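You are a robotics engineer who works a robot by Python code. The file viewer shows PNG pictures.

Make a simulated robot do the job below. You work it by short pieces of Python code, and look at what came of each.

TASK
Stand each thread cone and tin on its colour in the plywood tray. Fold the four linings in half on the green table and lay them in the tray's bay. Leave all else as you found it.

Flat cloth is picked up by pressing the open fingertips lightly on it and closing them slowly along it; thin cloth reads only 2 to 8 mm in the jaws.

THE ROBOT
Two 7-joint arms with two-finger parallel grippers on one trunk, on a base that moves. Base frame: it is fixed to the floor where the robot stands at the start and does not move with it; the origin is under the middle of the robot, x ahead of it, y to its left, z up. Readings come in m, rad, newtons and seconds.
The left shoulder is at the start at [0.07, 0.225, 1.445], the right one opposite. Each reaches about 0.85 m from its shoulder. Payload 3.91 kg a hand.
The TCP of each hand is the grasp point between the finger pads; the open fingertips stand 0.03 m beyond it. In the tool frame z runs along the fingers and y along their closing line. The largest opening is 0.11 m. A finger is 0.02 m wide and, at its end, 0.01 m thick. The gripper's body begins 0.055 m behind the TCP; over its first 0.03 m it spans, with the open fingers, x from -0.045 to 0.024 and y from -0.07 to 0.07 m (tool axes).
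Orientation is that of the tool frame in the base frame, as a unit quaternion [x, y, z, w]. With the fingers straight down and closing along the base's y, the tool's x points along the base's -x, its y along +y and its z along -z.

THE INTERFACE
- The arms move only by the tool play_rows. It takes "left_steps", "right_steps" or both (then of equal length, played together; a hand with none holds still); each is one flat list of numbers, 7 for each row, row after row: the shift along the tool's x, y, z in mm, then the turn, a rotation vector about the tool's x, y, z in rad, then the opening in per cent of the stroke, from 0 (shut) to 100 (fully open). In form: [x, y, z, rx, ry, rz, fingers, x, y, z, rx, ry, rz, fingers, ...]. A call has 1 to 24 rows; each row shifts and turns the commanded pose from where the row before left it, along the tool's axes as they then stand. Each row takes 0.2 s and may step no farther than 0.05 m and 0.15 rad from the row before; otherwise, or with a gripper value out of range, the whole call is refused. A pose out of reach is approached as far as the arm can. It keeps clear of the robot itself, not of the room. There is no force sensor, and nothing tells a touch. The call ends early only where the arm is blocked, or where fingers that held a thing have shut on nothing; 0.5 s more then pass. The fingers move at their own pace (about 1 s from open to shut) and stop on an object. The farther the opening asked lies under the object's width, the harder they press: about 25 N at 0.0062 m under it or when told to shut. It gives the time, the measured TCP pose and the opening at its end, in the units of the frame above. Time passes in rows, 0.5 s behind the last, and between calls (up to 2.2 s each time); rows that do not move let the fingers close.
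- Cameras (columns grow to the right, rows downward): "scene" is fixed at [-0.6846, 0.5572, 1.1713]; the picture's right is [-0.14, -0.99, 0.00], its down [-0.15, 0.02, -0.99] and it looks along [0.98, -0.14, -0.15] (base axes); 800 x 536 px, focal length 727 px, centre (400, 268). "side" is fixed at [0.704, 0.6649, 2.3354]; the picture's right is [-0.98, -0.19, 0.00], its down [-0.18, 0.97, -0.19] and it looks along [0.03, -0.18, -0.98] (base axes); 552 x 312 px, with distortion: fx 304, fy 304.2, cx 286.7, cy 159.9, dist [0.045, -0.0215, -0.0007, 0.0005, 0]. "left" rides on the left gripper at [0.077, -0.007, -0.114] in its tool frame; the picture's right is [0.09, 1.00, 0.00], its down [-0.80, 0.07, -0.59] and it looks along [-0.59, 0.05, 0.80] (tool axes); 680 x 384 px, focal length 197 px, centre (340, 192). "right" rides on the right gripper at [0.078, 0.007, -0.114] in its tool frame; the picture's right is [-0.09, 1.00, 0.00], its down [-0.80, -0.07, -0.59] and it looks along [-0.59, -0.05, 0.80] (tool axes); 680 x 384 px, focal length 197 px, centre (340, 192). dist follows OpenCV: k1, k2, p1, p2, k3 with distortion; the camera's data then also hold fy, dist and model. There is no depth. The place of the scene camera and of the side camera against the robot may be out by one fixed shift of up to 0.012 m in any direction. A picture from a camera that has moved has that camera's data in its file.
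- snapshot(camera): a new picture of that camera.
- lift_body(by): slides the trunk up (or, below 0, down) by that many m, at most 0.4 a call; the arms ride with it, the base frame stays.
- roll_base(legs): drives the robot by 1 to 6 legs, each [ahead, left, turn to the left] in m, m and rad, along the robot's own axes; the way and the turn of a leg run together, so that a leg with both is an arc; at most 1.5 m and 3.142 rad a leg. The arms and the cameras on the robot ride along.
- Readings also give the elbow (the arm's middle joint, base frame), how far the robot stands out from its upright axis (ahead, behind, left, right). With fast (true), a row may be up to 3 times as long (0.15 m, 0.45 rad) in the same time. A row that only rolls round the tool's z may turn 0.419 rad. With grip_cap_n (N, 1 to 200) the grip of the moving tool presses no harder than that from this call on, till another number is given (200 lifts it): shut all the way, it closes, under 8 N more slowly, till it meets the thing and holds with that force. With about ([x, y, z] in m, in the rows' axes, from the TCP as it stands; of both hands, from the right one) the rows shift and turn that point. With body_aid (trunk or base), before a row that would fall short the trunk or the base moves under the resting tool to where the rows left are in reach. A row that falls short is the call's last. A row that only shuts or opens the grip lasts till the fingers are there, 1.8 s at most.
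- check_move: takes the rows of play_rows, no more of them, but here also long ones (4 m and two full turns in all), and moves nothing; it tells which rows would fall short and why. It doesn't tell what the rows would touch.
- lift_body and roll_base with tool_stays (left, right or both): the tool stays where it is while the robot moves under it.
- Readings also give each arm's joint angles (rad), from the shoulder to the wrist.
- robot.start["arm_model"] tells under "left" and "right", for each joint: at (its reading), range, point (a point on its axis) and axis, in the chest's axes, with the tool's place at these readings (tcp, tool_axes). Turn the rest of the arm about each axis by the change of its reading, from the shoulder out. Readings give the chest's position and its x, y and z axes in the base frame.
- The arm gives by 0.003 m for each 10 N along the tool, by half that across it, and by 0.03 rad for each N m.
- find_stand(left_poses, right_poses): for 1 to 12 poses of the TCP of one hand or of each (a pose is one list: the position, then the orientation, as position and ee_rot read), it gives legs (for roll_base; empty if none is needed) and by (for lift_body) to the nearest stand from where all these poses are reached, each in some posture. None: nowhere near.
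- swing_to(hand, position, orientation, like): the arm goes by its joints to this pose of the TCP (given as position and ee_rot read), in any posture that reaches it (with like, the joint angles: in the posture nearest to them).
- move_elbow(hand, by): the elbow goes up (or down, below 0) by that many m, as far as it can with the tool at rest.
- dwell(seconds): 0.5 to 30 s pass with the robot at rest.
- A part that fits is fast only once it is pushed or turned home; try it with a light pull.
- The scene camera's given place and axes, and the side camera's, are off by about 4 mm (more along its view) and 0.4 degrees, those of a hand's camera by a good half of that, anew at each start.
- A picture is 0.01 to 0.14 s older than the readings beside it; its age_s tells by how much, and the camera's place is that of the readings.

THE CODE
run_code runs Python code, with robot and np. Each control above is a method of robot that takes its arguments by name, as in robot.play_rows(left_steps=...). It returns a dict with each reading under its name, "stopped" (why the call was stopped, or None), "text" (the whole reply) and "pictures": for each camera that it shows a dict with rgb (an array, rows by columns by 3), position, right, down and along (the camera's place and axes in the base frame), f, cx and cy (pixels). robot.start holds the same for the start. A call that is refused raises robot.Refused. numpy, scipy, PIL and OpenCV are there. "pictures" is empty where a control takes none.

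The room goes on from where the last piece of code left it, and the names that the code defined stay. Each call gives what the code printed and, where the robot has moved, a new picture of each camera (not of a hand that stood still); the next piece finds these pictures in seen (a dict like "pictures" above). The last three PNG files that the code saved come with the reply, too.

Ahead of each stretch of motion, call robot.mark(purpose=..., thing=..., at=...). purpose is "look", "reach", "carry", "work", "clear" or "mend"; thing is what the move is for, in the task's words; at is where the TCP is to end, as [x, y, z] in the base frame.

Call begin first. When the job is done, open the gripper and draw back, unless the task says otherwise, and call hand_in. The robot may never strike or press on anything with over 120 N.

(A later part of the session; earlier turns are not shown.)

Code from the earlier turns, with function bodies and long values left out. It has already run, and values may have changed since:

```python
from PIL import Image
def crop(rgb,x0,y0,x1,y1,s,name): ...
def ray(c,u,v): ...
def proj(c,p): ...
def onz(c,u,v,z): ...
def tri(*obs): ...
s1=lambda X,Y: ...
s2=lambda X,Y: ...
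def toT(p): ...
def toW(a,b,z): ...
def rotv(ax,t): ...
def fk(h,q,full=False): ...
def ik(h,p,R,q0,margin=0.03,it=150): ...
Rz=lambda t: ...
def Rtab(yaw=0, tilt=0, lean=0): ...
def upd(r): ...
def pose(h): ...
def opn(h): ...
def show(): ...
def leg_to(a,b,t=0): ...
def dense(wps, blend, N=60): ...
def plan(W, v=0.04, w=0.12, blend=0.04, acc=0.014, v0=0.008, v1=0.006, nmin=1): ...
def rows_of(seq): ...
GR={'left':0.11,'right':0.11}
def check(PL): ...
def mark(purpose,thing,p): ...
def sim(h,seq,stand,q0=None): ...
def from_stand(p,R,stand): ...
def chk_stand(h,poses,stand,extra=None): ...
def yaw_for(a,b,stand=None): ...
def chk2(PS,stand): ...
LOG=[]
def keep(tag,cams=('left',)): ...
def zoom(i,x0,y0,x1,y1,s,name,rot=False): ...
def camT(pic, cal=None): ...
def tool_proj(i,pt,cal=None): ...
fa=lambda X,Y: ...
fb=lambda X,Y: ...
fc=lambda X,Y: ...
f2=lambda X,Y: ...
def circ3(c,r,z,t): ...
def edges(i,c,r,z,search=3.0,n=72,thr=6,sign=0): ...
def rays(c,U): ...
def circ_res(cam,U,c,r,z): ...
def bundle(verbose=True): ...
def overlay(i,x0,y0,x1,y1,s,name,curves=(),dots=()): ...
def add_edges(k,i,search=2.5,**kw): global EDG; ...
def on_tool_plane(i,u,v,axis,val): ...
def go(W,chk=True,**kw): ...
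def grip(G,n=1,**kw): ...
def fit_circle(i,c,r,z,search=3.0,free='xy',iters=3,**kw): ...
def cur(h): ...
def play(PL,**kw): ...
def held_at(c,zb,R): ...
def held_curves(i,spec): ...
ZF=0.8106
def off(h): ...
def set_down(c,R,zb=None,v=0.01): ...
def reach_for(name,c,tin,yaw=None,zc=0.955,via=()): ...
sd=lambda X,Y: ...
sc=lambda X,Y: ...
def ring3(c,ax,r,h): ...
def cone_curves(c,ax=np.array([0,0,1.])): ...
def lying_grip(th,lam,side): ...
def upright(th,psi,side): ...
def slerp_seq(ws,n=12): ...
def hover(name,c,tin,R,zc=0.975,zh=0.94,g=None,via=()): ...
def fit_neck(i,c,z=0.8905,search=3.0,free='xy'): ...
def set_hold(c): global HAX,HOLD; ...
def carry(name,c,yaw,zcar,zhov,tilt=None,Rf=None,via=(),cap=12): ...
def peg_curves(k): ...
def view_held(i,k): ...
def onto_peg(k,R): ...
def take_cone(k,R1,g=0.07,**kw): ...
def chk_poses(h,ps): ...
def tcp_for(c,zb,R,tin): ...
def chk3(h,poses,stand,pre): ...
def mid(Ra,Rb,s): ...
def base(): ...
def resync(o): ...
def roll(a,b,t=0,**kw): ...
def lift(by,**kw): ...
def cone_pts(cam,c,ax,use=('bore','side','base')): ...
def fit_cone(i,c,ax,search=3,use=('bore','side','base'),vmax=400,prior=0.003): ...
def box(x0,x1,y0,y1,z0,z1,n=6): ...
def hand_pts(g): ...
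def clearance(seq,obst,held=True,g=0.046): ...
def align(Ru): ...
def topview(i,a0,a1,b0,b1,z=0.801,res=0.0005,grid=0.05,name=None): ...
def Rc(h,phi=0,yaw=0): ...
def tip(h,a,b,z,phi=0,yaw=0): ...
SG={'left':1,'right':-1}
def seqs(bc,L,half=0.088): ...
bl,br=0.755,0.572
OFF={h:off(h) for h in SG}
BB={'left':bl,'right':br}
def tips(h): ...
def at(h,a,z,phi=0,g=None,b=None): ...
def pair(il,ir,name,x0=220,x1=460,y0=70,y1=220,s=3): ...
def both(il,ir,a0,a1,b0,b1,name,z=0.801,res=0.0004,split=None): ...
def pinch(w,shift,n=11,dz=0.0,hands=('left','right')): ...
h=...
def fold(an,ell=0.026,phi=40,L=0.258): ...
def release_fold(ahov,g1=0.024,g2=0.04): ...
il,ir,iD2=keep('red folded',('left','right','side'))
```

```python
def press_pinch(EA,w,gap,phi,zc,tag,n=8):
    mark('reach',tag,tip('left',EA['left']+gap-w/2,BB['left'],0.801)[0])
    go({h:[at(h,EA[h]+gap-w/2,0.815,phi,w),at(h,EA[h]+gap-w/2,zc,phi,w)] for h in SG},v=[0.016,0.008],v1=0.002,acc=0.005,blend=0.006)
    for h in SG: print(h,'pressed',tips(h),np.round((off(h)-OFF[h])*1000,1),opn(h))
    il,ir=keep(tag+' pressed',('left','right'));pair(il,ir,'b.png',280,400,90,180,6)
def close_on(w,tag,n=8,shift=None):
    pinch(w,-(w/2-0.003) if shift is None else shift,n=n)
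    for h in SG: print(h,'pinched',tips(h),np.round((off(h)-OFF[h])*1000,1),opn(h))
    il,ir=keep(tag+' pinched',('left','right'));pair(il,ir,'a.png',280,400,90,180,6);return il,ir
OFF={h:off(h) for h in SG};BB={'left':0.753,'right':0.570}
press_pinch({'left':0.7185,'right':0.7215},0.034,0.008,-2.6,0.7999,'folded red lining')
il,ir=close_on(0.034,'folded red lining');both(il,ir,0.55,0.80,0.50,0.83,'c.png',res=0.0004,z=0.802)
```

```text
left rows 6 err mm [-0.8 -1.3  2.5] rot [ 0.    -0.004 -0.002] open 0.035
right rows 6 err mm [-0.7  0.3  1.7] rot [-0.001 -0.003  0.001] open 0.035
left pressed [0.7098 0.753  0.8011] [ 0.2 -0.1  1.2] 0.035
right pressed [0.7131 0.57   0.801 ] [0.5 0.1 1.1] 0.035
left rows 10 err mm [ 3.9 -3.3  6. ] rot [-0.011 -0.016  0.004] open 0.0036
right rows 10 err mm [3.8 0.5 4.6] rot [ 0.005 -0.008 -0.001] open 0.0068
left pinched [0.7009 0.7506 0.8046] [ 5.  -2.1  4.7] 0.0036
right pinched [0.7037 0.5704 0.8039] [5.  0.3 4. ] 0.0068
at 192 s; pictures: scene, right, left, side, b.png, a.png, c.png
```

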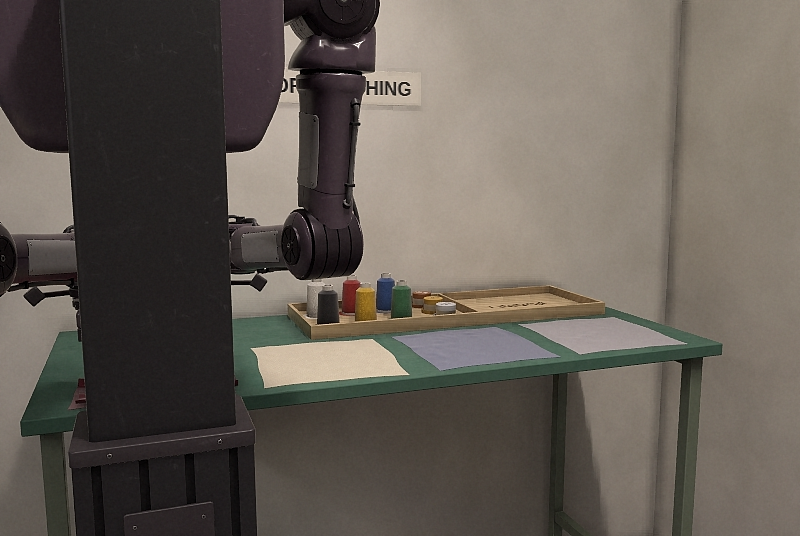

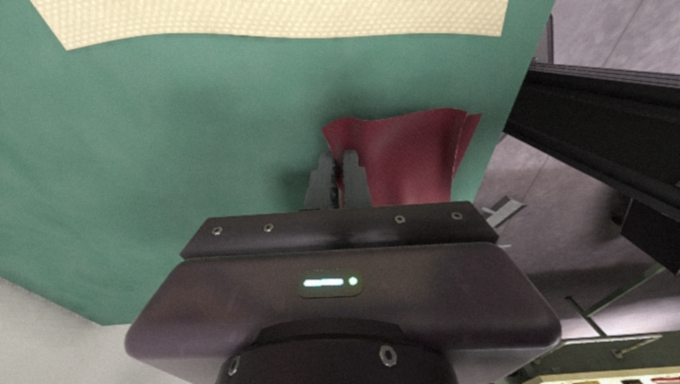

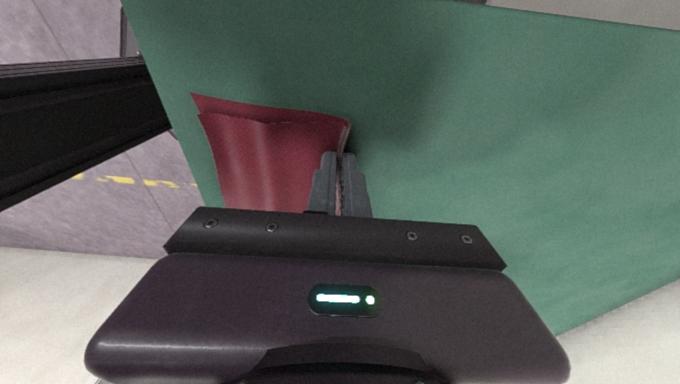

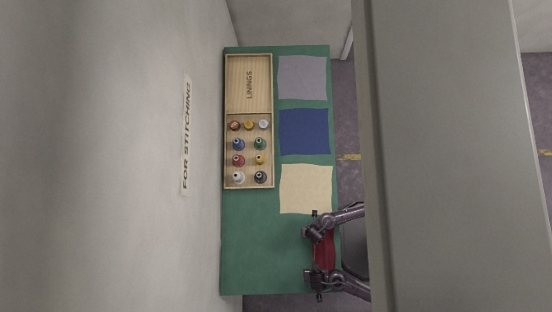

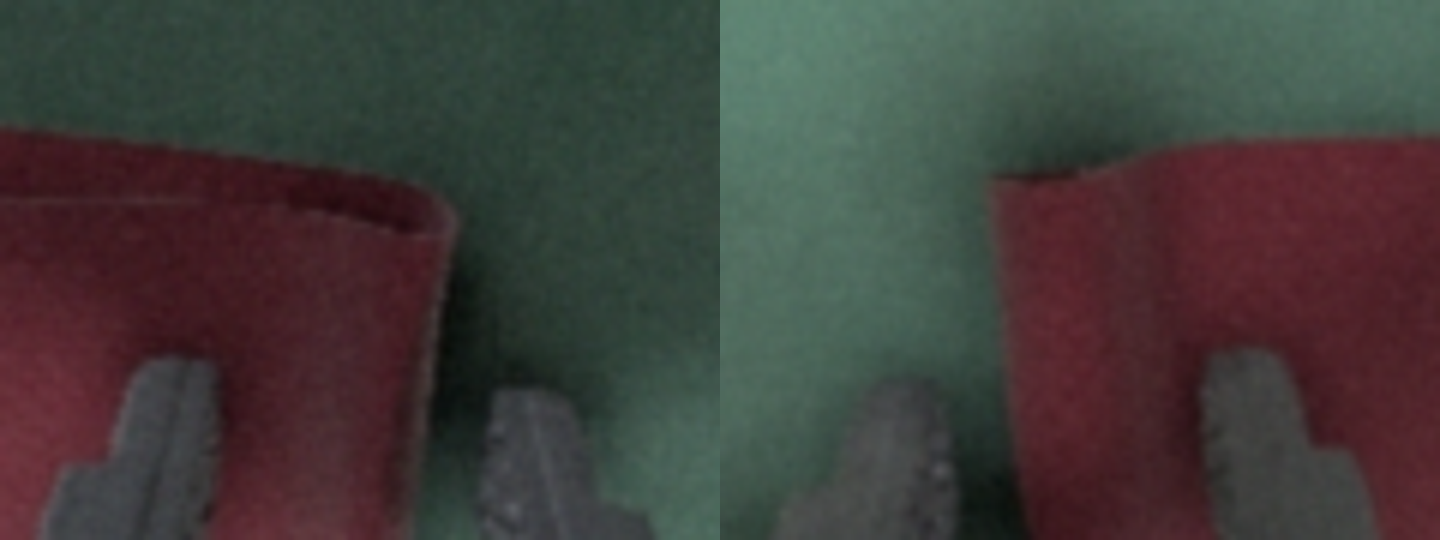

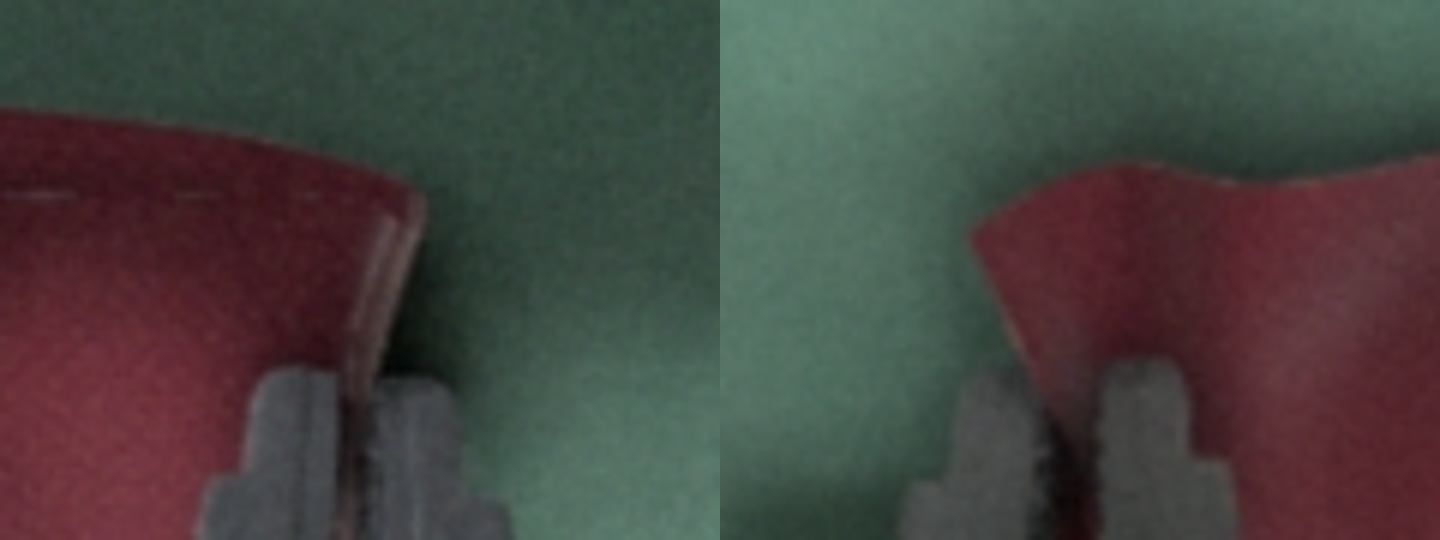

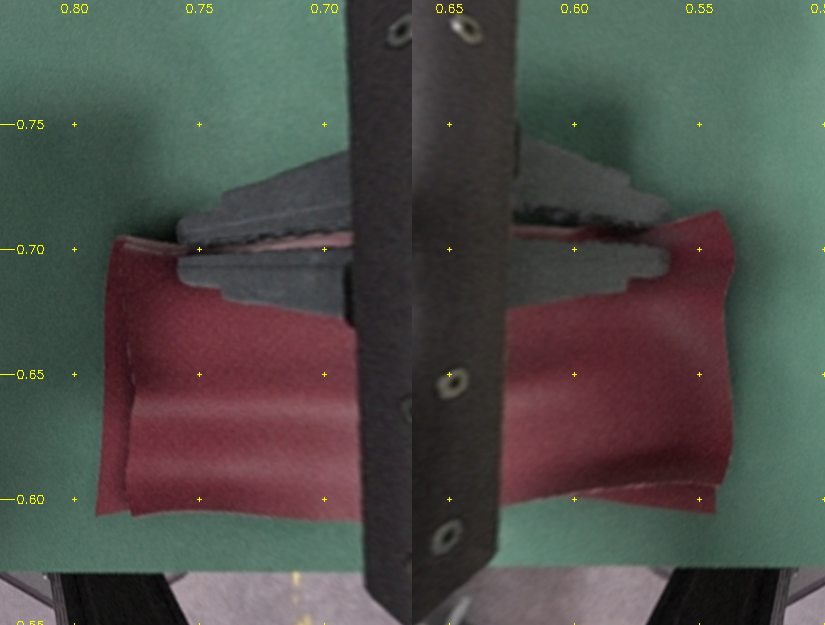

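```python
def lift_folded(tag,ah=0.715,zh=0.968):
    mark('carry',tag,tip('left',1.03,-0.11,0.825,20)[0])
    W={}
    for h in SG:
        a0=tips(h)[0];W[h]=[at(h,a0-0.003,0.83,0),at(h,a0-0.012,0.90,12),at(h,ah,zh,25)]
    go(W,v=[0.012,0.022,0.026],blend=0.02,acc=0.006,v0=0.005);show()
    il,ir,iS2,iD2=keep(tag+' hanging',('left','right','scene','side'));pair(il,ir,'a.png',220,460,20,220,3);return il,ir
il,ir=lift_folded('folded red lining')
```

```text
left rows 11 err mm [ 0.  -1.   1.1] rot [-0.005 -0.     0.   ] open 0.0023
right rows 11 err mm [-0.4  1.   0.3] rot [-0.003  0.001  0.001] open 0.0027
left [0.7033 0.7533 0.995 ] z [ 0.4229 -0.0045 -0.9062] y [0.9062 0.0023 0.4229] open 0.0023 q [ 0.08  0.4  -0.82  2.1   0.68 -1.56 -1.35] elb [0.3836 0.9935 1.081 ]
right [0.7031 0.5707 0.9949] z [ 0.4218 -0.0029 -0.9067] y [-0.9067 -0.002  -0.4218] open 0.0027 q [-0.05  0.26 -0.44  2.11 -0.5  -1.56 -0.56] elb [0.3484 0.3689 1.068 ]
base [ 0.2796  0.6643 -0.0026] chest z 1.36 stopped None t 194.7
at 195 s; pictures: scene, right, left, side, a.png
```

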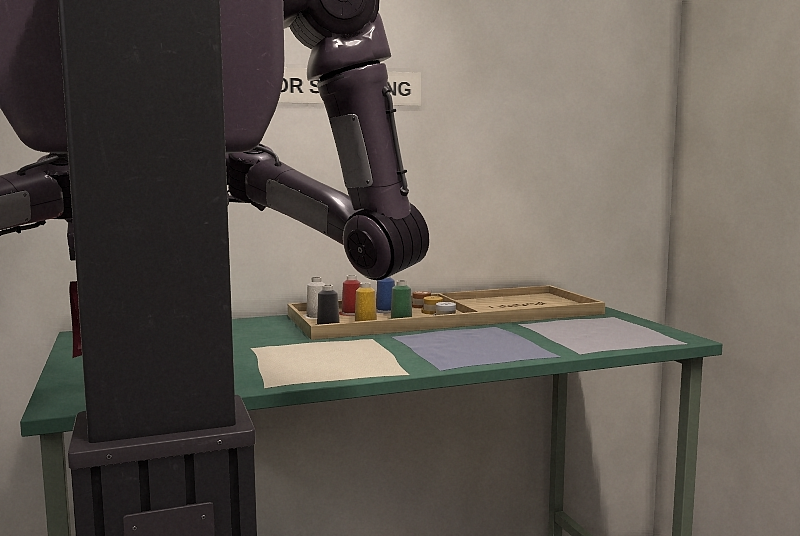

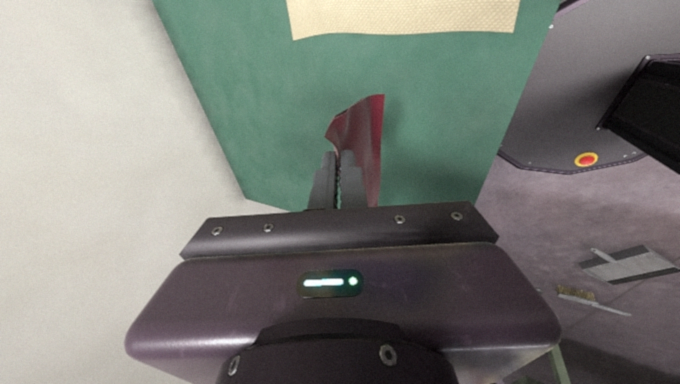

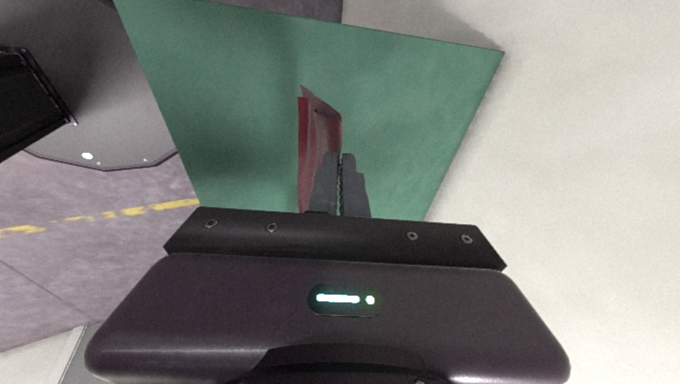

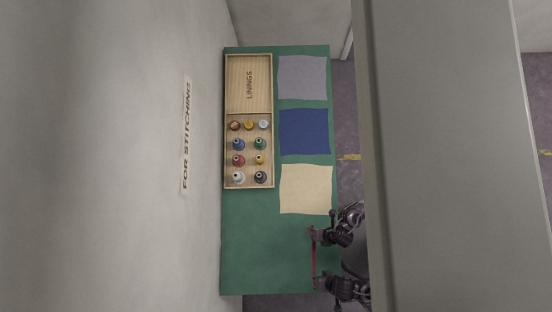

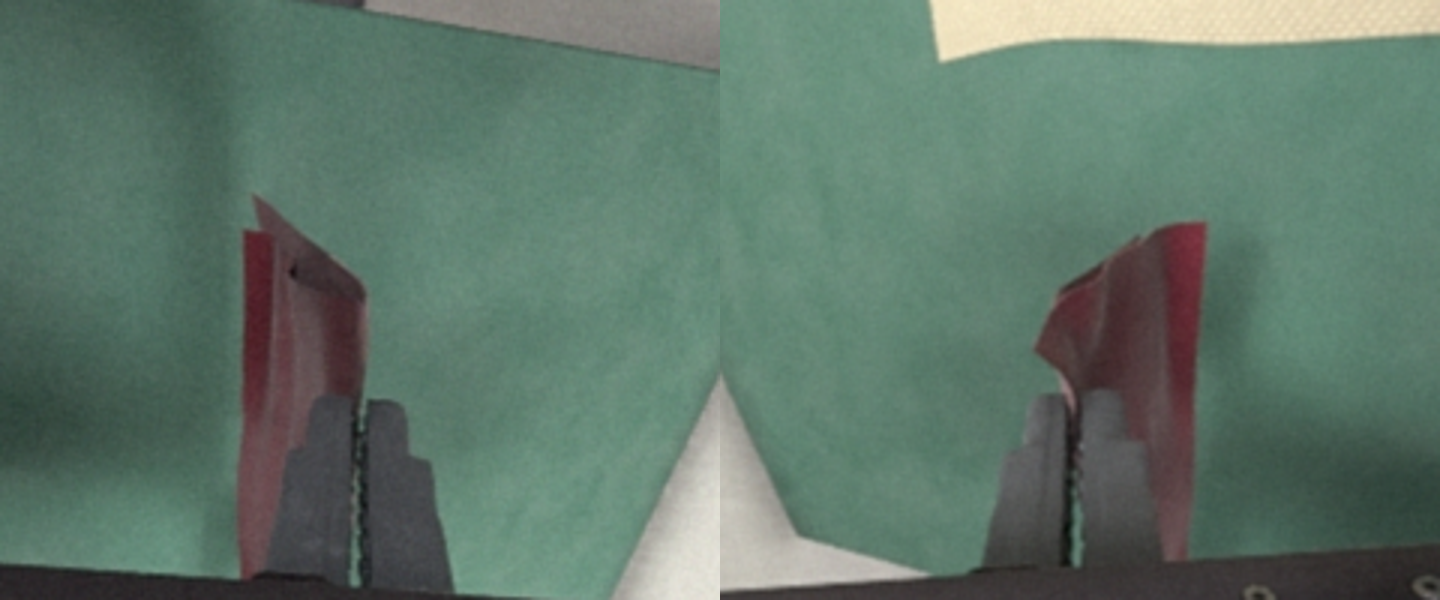

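```python
cS=camT(LOG[len(LOG)-2])
for u,v in((75,357),(72,282)):
    o,d=ray(cS,u,v);print(o+d*(0.715-o[0])/d[0])
SB=(0.37,-0.135,0.0)
roll(*SB);show()
il,ir,iS2,iD2=keep('red at bay',('left','right','scene','side'));pair(il,ir,'a.png',220,460,20,220,3)
both(il,ir,0.86,1.16,-0.40,0.0,'c.png',res=0.0004,z=0.8106,split=-0.135)
```

```text
[0.715  0.787  0.8503]
[0.715  0.7836 0.9754]
rolled [ 0.3778 -0.1295  0.019 ] None
left [ 0.7993 -0.0318  0.9945] z [ 0.4218  0.0044 -0.9067] y [0.9064 0.0221 0.4218] open 0.0023 q [ 0.08  0.4  -0.82  2.1   0.68 -1.56 -1.35] elb [0.4748 0.2006 1.081 ]
right [ 0.8031 -0.2145  0.9951] z [ 0.4221  0.0047 -0.9065] y [-0.9063 -0.0236 -0.4221] open 0.0027 q [-0.05  0.26 -0.44  2.11 -0.5  -1.56 -0.56] elb [ 0.4528 -0.4248  1.068 ]
base [ 0.3778 -0.1295  0.019 ] chest z 1.36 stopped None t 200.5
at 201 s; pictures: scene, right, left, side, a.png, c.png
```

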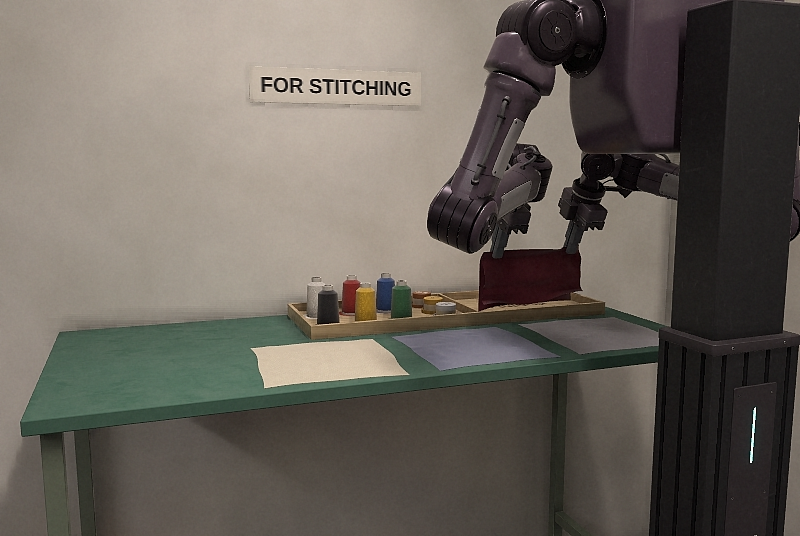

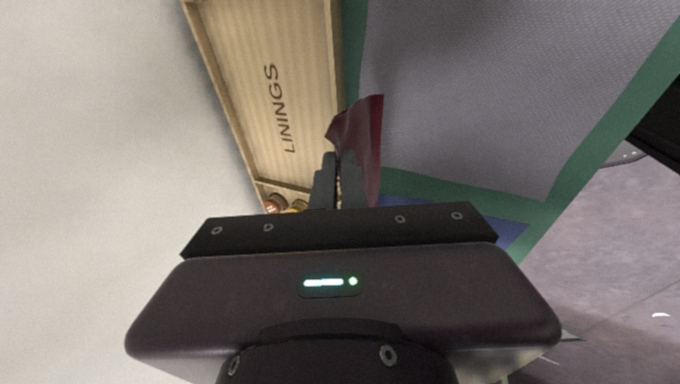

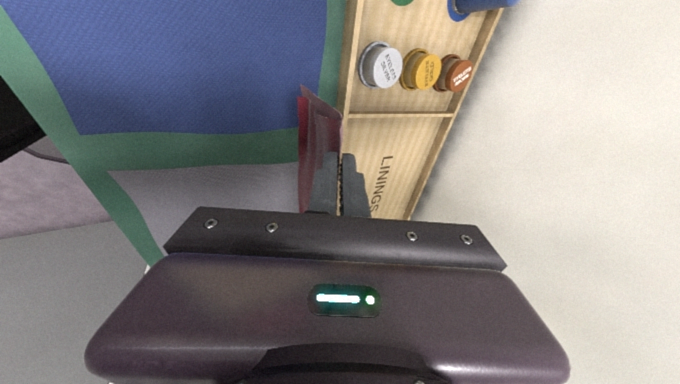

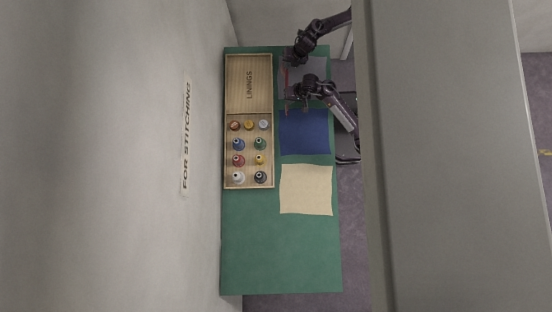

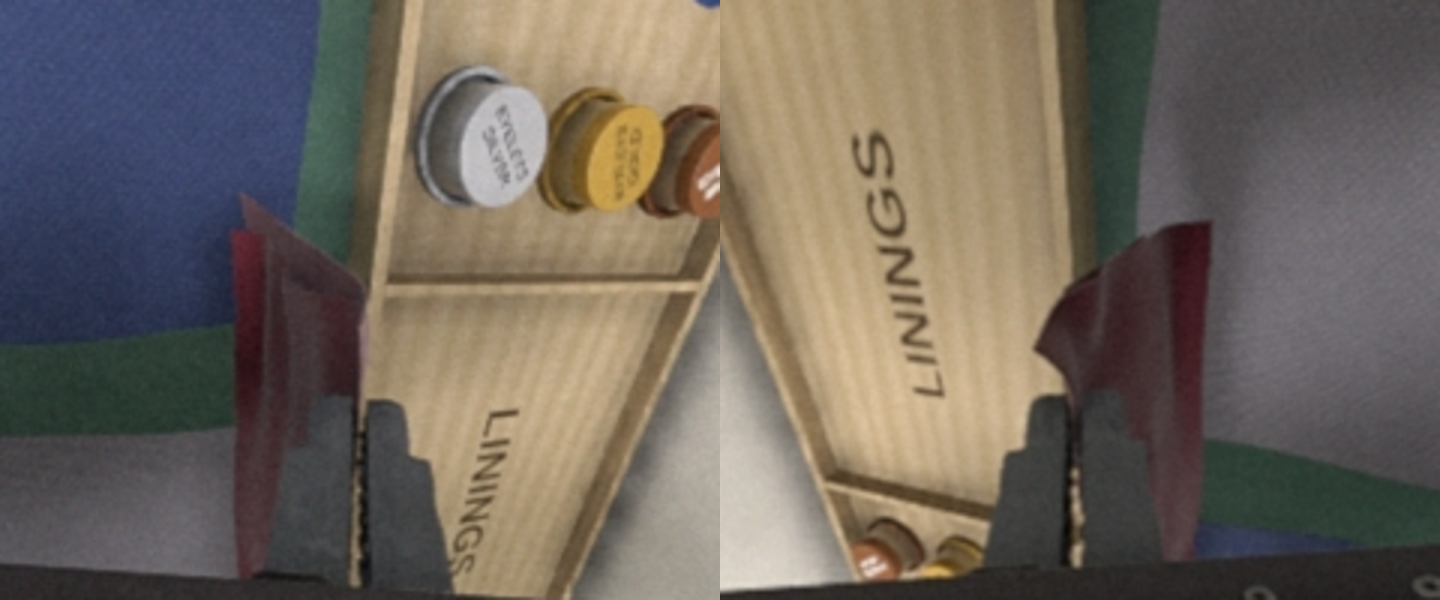

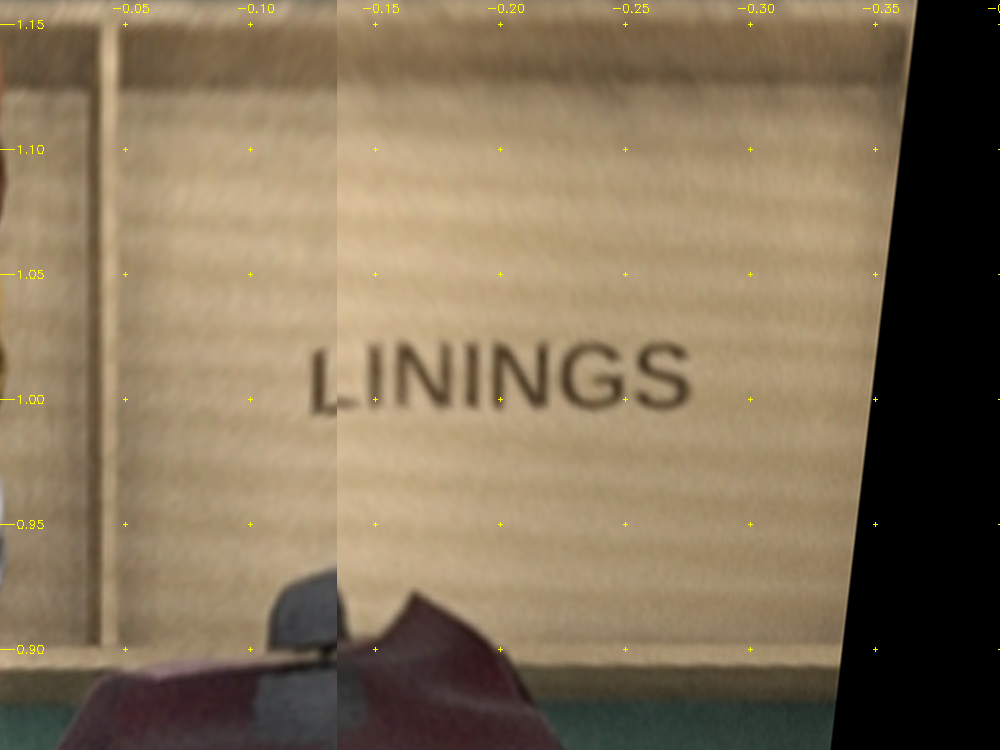

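```python
OFF={h:off(h) for h in SG};print(OFF);half=0.0914;BB={h:-0.200+SG[h]*half for h in SG}
def lay_list(ae,zf,Lh=0.12): return [(ae-0.002,zf+Lh+0.004,27),(ae+0.025,zf+Lh-0.016,27),(ae+0.5*Lh+0.004,zf+0.6*Lh,26),(ae+Lh-0.018,zf+0.032,25),(ae+Lh+0.002,zf+0.012,24)]
for cz in(1.36,1.33,1.31):
    S=(*base(),cz);PS={h:[tip(h,a,BB[h],z,phi) for a,z,phi in [(0.90,0.975,28)]+lay_list(0.94,ZF)+[(1.05,0.87,24)]] for h in SG}
    print(cz,chk2(PS,S)[:250])
    for h in SG: sim(h,slerp_seq([pose(h)]+PS[h],4),S)
```

```text
{'left': array([ 0.    , -0.001 ,  0.0011]), 'right': array([-0.0004,  0.001 ,  0.0003])}
1.36 every row is in reach
left maxerr 0.0087 qmin [ 0.14 -0.35 -1.93  0.06 -0.82 -1.56 -1.41] qmax [ 1.16  0.32 -0.34  2.    0.66 -0.04  0.52] elb [ 0.49 -0.02  1.08] [0.69 0.18 1.25]
right maxerr 0.0 qmin [-0.04  0.12 -0.42  0.75 -0.58 -1.53 -0.92] qmax [ 0.65  0.23 -0.13  2.07 -0.31 -0.89 -0.63] elb [ 0.46 -0.42  1.06] [ 0.64 -0.38  1.13]
1.33 every row is in reach
left maxerr 0.0001 qmin [ 0.21 -0.28 -0.86  0.5   0.21 -1.65 -1.43] qmax [ 0.76  0.35 -0.34  2.06  0.65 -0.91 -1.32] elb [0.51 0.01 1.05] [0.65 0.19 1.14]
right maxerr 0.0001 qmin [-0.04  0.06 -0.36  0.88 -0.57 -1.63 -0.94] qmax [ 0.61  0.18 -0.08  2.12 -0.33 -1.   -0.7 ] elb [ 0.46 -0.4   1.03] [ 0.63 -0.37  1.1 ]
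1.31 every row is in reach
left maxerr 0.0002 qmin [ 0.25 -0.27 -0.87  0.62  0.24 -1.72 -1.44] qmax [ 0.72  0.36 -0.34  2.09  0.66 -0.99 -1.31] elb [0.52 0.01 1.04] [0.65 0.19 1.11]
right maxerr 0.0 qmin [-0.03  0.01 -0.33  0.96 -0.57 -1.69 -0.95] qmax [ 0.59  0.16 -0.05  2.15 -0.34 -1.06 -0.75] elb [ 0.46 -0.39  1.01] [ 0.63 -0.36  1.07]
at 201 s; pictures: scene, side
```

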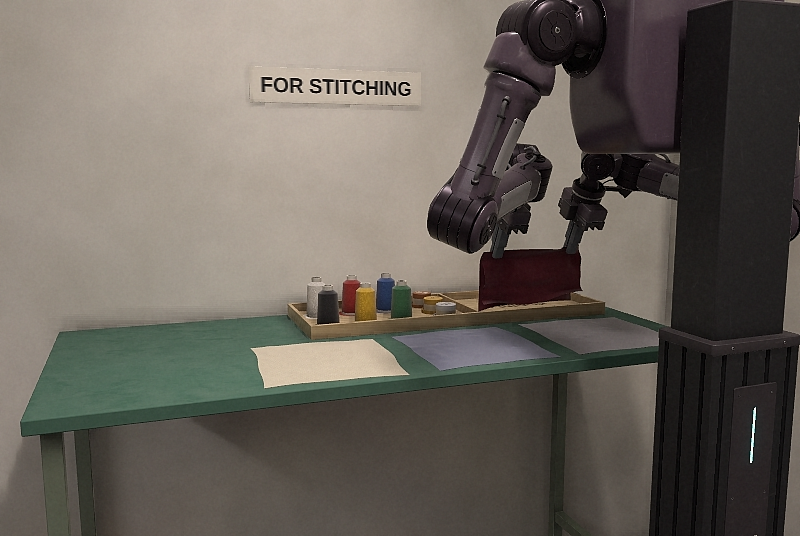

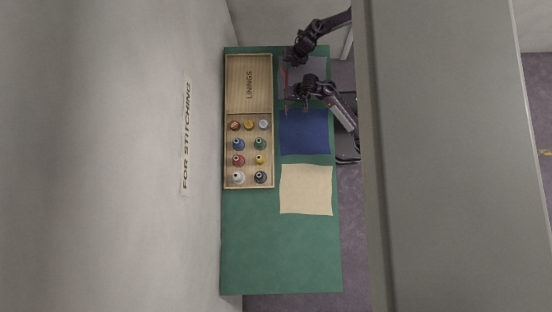

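```python
import inspect
show()
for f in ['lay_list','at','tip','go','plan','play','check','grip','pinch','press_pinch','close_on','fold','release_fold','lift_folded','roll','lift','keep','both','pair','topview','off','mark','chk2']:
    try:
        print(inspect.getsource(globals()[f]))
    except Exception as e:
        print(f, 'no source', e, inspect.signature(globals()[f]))
print(lay_list(0.94,ZF))
print(OFF,BB,GR)
```

```text
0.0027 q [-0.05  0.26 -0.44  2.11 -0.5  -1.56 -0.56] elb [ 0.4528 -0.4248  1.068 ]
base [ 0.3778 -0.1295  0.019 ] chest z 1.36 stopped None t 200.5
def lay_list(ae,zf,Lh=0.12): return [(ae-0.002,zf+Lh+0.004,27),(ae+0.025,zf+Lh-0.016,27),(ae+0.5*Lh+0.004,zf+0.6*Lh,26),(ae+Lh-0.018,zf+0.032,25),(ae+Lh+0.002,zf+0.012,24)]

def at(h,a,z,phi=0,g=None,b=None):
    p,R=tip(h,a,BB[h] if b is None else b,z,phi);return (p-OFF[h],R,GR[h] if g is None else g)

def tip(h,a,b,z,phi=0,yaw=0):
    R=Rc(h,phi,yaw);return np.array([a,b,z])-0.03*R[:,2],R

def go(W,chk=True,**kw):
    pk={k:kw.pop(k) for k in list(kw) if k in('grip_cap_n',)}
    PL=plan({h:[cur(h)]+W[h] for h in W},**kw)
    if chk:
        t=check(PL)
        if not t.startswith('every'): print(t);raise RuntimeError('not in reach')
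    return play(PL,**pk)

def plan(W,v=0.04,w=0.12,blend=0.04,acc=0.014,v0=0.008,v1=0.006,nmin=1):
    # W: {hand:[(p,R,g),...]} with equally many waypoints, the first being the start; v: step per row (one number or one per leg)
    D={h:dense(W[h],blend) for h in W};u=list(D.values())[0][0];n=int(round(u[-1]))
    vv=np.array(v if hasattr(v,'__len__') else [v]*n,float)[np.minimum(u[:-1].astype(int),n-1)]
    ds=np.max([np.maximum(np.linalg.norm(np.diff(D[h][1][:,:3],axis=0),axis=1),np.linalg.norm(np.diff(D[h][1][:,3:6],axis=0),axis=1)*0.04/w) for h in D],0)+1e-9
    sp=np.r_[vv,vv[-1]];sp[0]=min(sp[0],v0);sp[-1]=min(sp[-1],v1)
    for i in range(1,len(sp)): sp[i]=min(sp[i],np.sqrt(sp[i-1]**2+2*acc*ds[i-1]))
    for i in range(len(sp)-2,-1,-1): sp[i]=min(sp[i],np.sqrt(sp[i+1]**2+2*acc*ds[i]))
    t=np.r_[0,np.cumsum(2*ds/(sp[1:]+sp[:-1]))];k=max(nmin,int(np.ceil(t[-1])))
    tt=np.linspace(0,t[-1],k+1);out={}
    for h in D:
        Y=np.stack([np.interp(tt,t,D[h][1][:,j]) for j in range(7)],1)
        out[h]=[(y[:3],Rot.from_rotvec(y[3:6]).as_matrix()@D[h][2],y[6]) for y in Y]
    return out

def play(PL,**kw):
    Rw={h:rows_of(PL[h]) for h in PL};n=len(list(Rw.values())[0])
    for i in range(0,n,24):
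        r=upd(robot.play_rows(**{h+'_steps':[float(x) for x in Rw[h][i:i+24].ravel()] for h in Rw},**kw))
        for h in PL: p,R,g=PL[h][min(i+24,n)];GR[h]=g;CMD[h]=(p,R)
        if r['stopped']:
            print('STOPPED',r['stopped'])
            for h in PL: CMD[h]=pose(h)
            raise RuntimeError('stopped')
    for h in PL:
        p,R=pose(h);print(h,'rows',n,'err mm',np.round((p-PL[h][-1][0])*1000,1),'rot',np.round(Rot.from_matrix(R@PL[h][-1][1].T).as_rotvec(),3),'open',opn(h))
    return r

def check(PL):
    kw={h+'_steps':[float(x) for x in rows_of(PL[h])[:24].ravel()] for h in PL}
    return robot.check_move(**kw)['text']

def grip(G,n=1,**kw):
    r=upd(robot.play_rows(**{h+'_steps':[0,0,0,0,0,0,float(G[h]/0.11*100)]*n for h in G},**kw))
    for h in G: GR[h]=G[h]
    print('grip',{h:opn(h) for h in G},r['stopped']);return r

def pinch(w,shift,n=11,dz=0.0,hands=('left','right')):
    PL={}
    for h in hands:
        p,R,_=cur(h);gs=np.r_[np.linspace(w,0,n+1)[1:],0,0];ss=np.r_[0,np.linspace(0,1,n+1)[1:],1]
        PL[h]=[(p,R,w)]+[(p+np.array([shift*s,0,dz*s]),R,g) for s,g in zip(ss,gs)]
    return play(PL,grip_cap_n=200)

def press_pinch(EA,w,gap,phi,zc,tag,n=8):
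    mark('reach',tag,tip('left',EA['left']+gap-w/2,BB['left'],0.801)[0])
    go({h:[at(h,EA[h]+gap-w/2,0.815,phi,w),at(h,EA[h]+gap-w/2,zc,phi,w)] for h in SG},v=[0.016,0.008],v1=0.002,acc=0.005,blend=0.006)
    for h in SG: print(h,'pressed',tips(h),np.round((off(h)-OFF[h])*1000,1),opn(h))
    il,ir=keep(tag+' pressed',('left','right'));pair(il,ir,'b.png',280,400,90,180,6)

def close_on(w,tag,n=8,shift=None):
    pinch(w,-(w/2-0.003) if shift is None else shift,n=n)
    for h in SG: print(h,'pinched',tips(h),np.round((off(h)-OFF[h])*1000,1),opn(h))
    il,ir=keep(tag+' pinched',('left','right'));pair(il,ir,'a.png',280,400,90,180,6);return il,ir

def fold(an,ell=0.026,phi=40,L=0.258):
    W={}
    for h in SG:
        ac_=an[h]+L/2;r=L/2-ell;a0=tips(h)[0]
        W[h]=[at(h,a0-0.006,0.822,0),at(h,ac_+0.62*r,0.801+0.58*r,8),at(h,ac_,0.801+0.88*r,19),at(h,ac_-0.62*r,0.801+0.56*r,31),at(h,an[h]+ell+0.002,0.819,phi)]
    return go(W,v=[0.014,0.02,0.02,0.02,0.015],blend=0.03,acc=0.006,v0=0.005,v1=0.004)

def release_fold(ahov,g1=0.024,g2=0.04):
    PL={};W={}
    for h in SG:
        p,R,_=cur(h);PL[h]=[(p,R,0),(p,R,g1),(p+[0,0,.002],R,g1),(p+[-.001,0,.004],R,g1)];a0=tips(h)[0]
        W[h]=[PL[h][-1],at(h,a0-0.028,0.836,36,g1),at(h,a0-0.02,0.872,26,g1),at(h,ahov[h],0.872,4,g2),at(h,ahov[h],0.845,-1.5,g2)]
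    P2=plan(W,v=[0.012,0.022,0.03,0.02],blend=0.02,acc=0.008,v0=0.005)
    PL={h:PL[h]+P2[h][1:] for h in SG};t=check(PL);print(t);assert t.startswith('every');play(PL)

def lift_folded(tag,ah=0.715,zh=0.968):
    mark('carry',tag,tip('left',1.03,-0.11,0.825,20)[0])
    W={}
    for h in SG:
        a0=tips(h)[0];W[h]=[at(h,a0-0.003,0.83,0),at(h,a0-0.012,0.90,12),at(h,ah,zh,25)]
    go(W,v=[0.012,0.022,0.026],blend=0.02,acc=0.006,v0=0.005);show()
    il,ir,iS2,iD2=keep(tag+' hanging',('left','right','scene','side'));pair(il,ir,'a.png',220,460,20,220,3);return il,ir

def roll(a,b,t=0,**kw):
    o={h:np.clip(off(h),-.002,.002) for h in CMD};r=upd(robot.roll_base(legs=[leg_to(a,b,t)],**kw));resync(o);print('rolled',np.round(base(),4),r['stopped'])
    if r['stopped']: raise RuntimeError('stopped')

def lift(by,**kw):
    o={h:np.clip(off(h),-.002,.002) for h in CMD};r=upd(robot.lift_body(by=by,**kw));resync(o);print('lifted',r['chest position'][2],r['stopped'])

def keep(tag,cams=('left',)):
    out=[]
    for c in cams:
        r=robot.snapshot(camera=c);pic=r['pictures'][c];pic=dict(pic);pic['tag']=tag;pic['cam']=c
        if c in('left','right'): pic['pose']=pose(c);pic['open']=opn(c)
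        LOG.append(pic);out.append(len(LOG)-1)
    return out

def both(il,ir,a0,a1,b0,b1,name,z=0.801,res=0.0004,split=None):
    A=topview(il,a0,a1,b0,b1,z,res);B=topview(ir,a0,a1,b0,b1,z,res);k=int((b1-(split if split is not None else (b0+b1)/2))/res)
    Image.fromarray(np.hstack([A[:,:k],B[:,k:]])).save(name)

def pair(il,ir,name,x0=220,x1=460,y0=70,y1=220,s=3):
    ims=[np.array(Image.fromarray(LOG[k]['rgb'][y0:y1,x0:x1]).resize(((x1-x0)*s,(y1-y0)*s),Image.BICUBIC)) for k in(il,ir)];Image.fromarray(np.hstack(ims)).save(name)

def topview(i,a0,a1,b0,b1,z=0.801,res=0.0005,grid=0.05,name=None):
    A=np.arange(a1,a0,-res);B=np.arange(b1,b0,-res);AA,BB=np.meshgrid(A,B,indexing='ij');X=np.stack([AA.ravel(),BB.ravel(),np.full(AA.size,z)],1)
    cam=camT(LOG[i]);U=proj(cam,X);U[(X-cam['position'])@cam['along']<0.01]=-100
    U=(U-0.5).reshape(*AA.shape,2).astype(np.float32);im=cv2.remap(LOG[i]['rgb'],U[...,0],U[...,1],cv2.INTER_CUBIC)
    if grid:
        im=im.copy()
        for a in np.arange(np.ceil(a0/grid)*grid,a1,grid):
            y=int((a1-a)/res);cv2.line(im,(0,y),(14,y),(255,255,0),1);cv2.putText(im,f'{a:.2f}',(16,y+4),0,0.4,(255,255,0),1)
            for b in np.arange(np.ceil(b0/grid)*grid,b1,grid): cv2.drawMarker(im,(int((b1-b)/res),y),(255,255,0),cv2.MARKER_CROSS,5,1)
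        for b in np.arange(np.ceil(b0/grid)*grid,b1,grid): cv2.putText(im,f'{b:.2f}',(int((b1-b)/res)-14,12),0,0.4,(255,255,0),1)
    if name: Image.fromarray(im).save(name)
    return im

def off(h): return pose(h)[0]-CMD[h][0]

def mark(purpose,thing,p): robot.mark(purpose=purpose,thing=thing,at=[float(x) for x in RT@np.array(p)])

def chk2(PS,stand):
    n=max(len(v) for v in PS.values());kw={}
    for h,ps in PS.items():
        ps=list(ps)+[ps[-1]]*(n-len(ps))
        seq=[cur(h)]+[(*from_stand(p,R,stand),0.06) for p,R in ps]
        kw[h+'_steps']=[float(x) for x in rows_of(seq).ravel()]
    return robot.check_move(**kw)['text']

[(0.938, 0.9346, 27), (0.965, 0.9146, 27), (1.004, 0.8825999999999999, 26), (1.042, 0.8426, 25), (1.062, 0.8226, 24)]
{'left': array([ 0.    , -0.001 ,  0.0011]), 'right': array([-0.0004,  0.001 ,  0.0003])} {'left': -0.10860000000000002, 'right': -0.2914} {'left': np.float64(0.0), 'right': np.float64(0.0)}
at 201 s; pictures: none, as the robot has not moved
```

```python
il,ir,iS,iD=keep('red before bay',('left','right','scene','side'))
Image.fromarray(np.hstack([LOG[il]['rgb'],LOG[ir]['rgb']])).save('a.png')
Image.fromarray(LOG[iS]['rgb']).resize((1600,1072),Image.BICUBIC).save('b.png')
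Image.fromarray(LOG[iD]['rgb']).resize((1656,936),Image.BICUBIC).save('c.png')
for h in SG: print(h,tips(h),opn(h))
```

```text
left [ 0.812  -0.0317  0.9673] 0.0023
right [ 0.8158 -0.2143  0.9679] 0.0027
at 201 s; pictures: a.png, b.png, c.png
```

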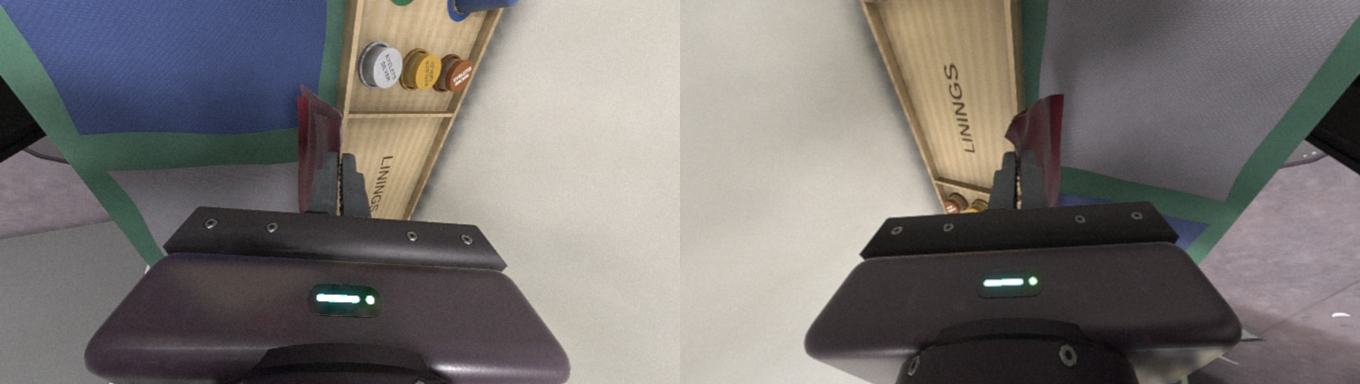

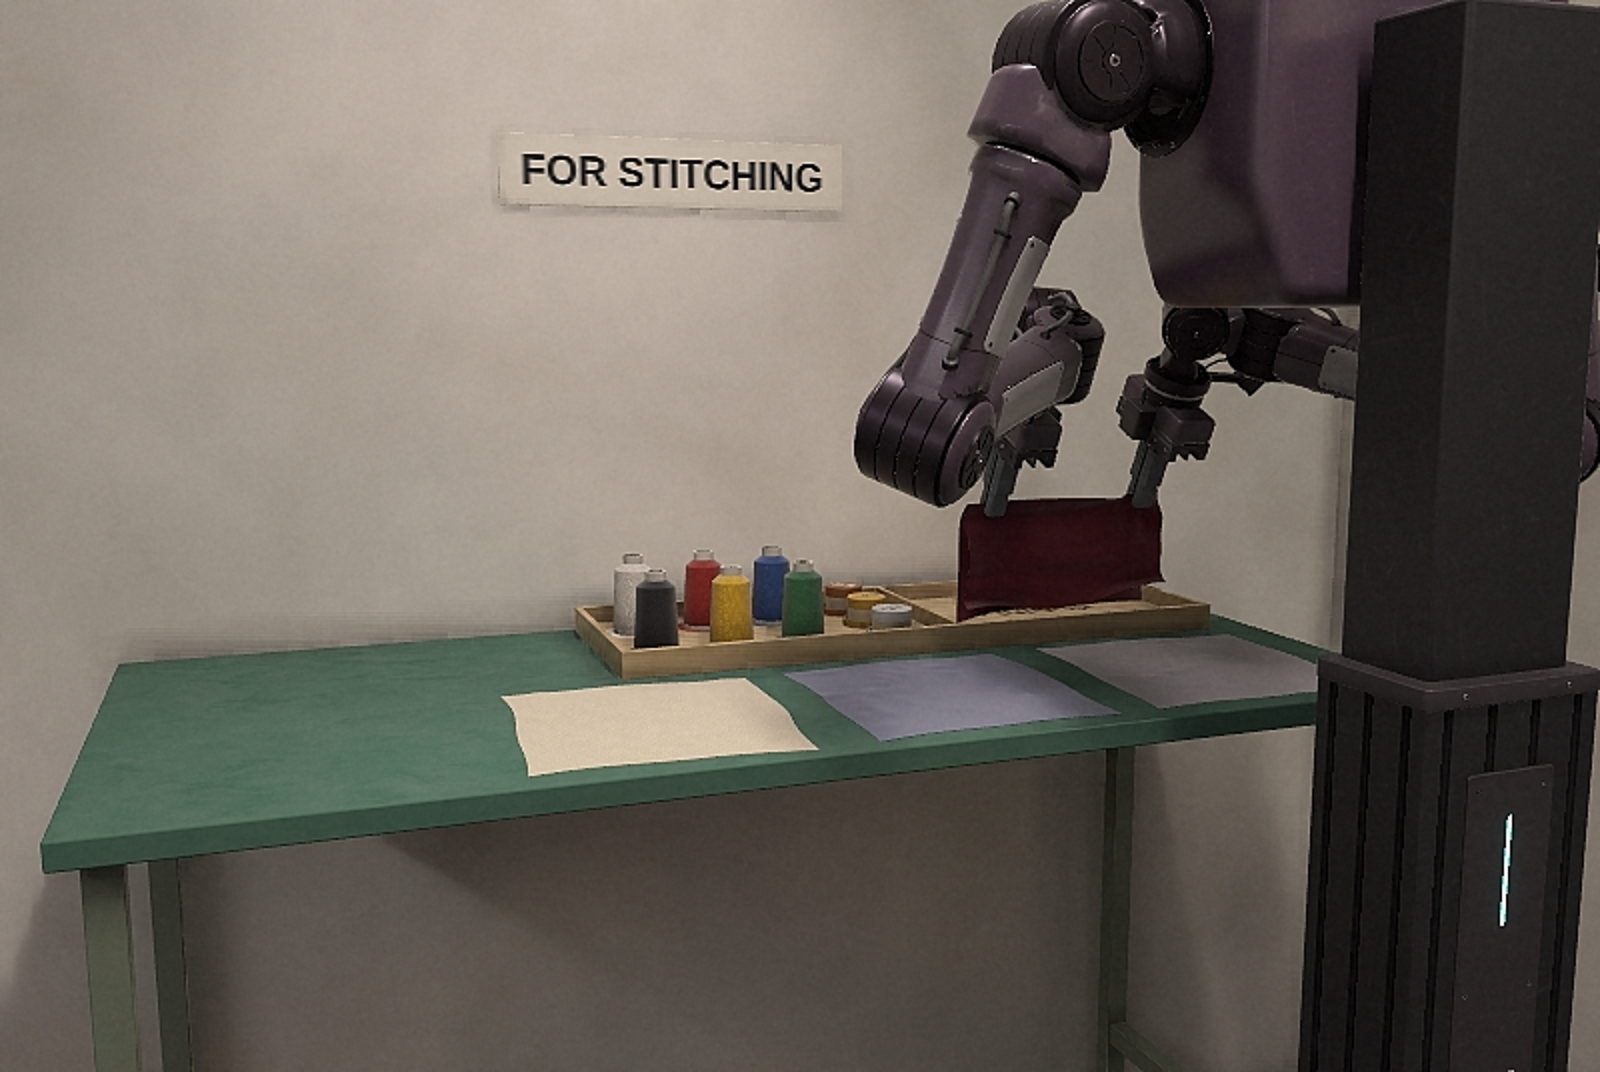

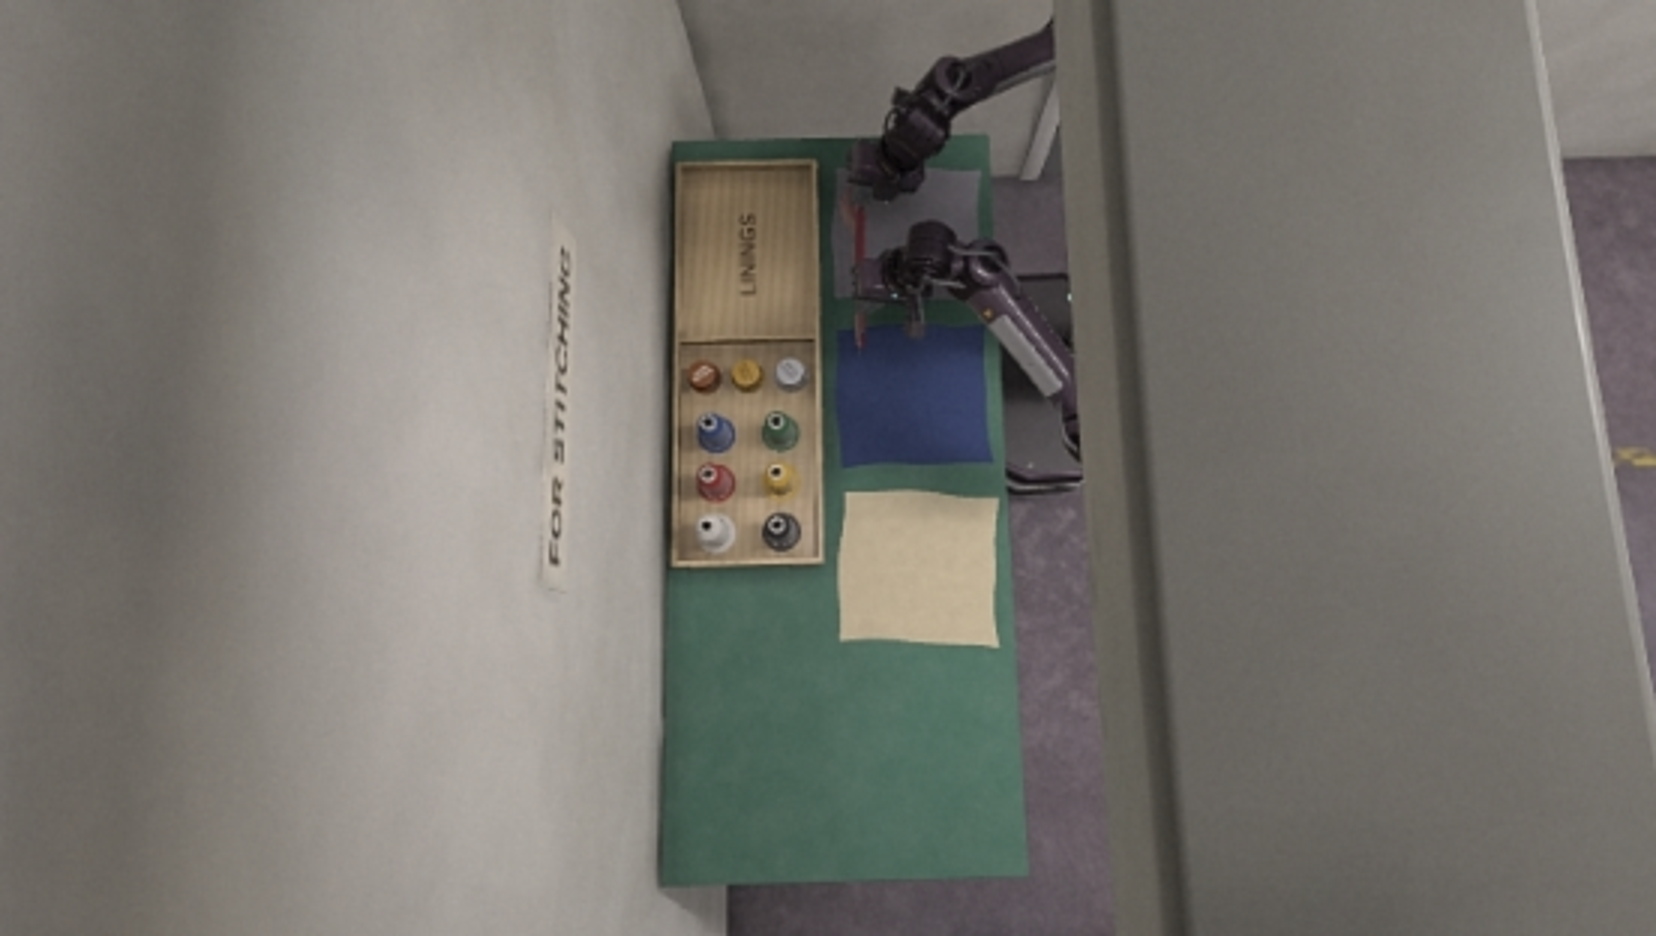

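```python
mark('carry','folded red lining',tip('left',1.062,BB['left'],0.8226,24)[0])
W={h:[at(h,0.885,0.974,27,b=BB[h]+0.012),at(h,0.936,0.975,27)] for h in SG}
go(W,v=0.024,blend=0.03,acc=0.006,v0=0.005,v1=0.004)
lift(-0.035)
show()
il,ir,iS,iD=keep('red over bay',('left','right','scene','side'))
pair(il,ir,'a.png',220,460,20,220,3)
Image.fromarray(LOG[iS]['rgb'][200:360,420:680]).resize((1300,800),Image.BICUBIC).save('b.png')
for h in SG: print(h,tips(h),opn(h))
```

```text
left rows 9 err mm [-0.  -2.7  1.2] rot [ 0.001  0.002 -0.002] open 0.0023
right rows 9 err mm [-0.2 -1.   0.3] rot [0.003 0.002 0.001] open 0.0027
lifted 1.3253 None
left [ 0.922  -0.1108  0.9678] z [ 0.4526  0.0001 -0.8917] y [ 0.8917 -0.0007  0.4526] open 0.0023 q [ 0.36  0.04 -0.75  1.62  0.55 -1.49 -1.38] elb [0.5606 0.0952 1.05  ]
right [ 0.9223 -0.2934  0.9668] z [ 0.4536  0.0017 -0.8912] y [-0.8912 -0.0003 -0.4536] open 0.0027 q [ 0.14  0.11 -0.11  1.82 -0.58 -1.46 -0.84] elb [ 0.5106 -0.384   1.033 ]
base [ 0.3787 -0.1319  0.0188] chest z 1.3253 stopped None t 204.5
left [ 0.9356 -0.1108  0.941 ] 0.0023
right [ 0.9359 -0.2934  0.9401] 0.0027
at 205 s; pictures: scene, right, left, side, a.png, b.png
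```

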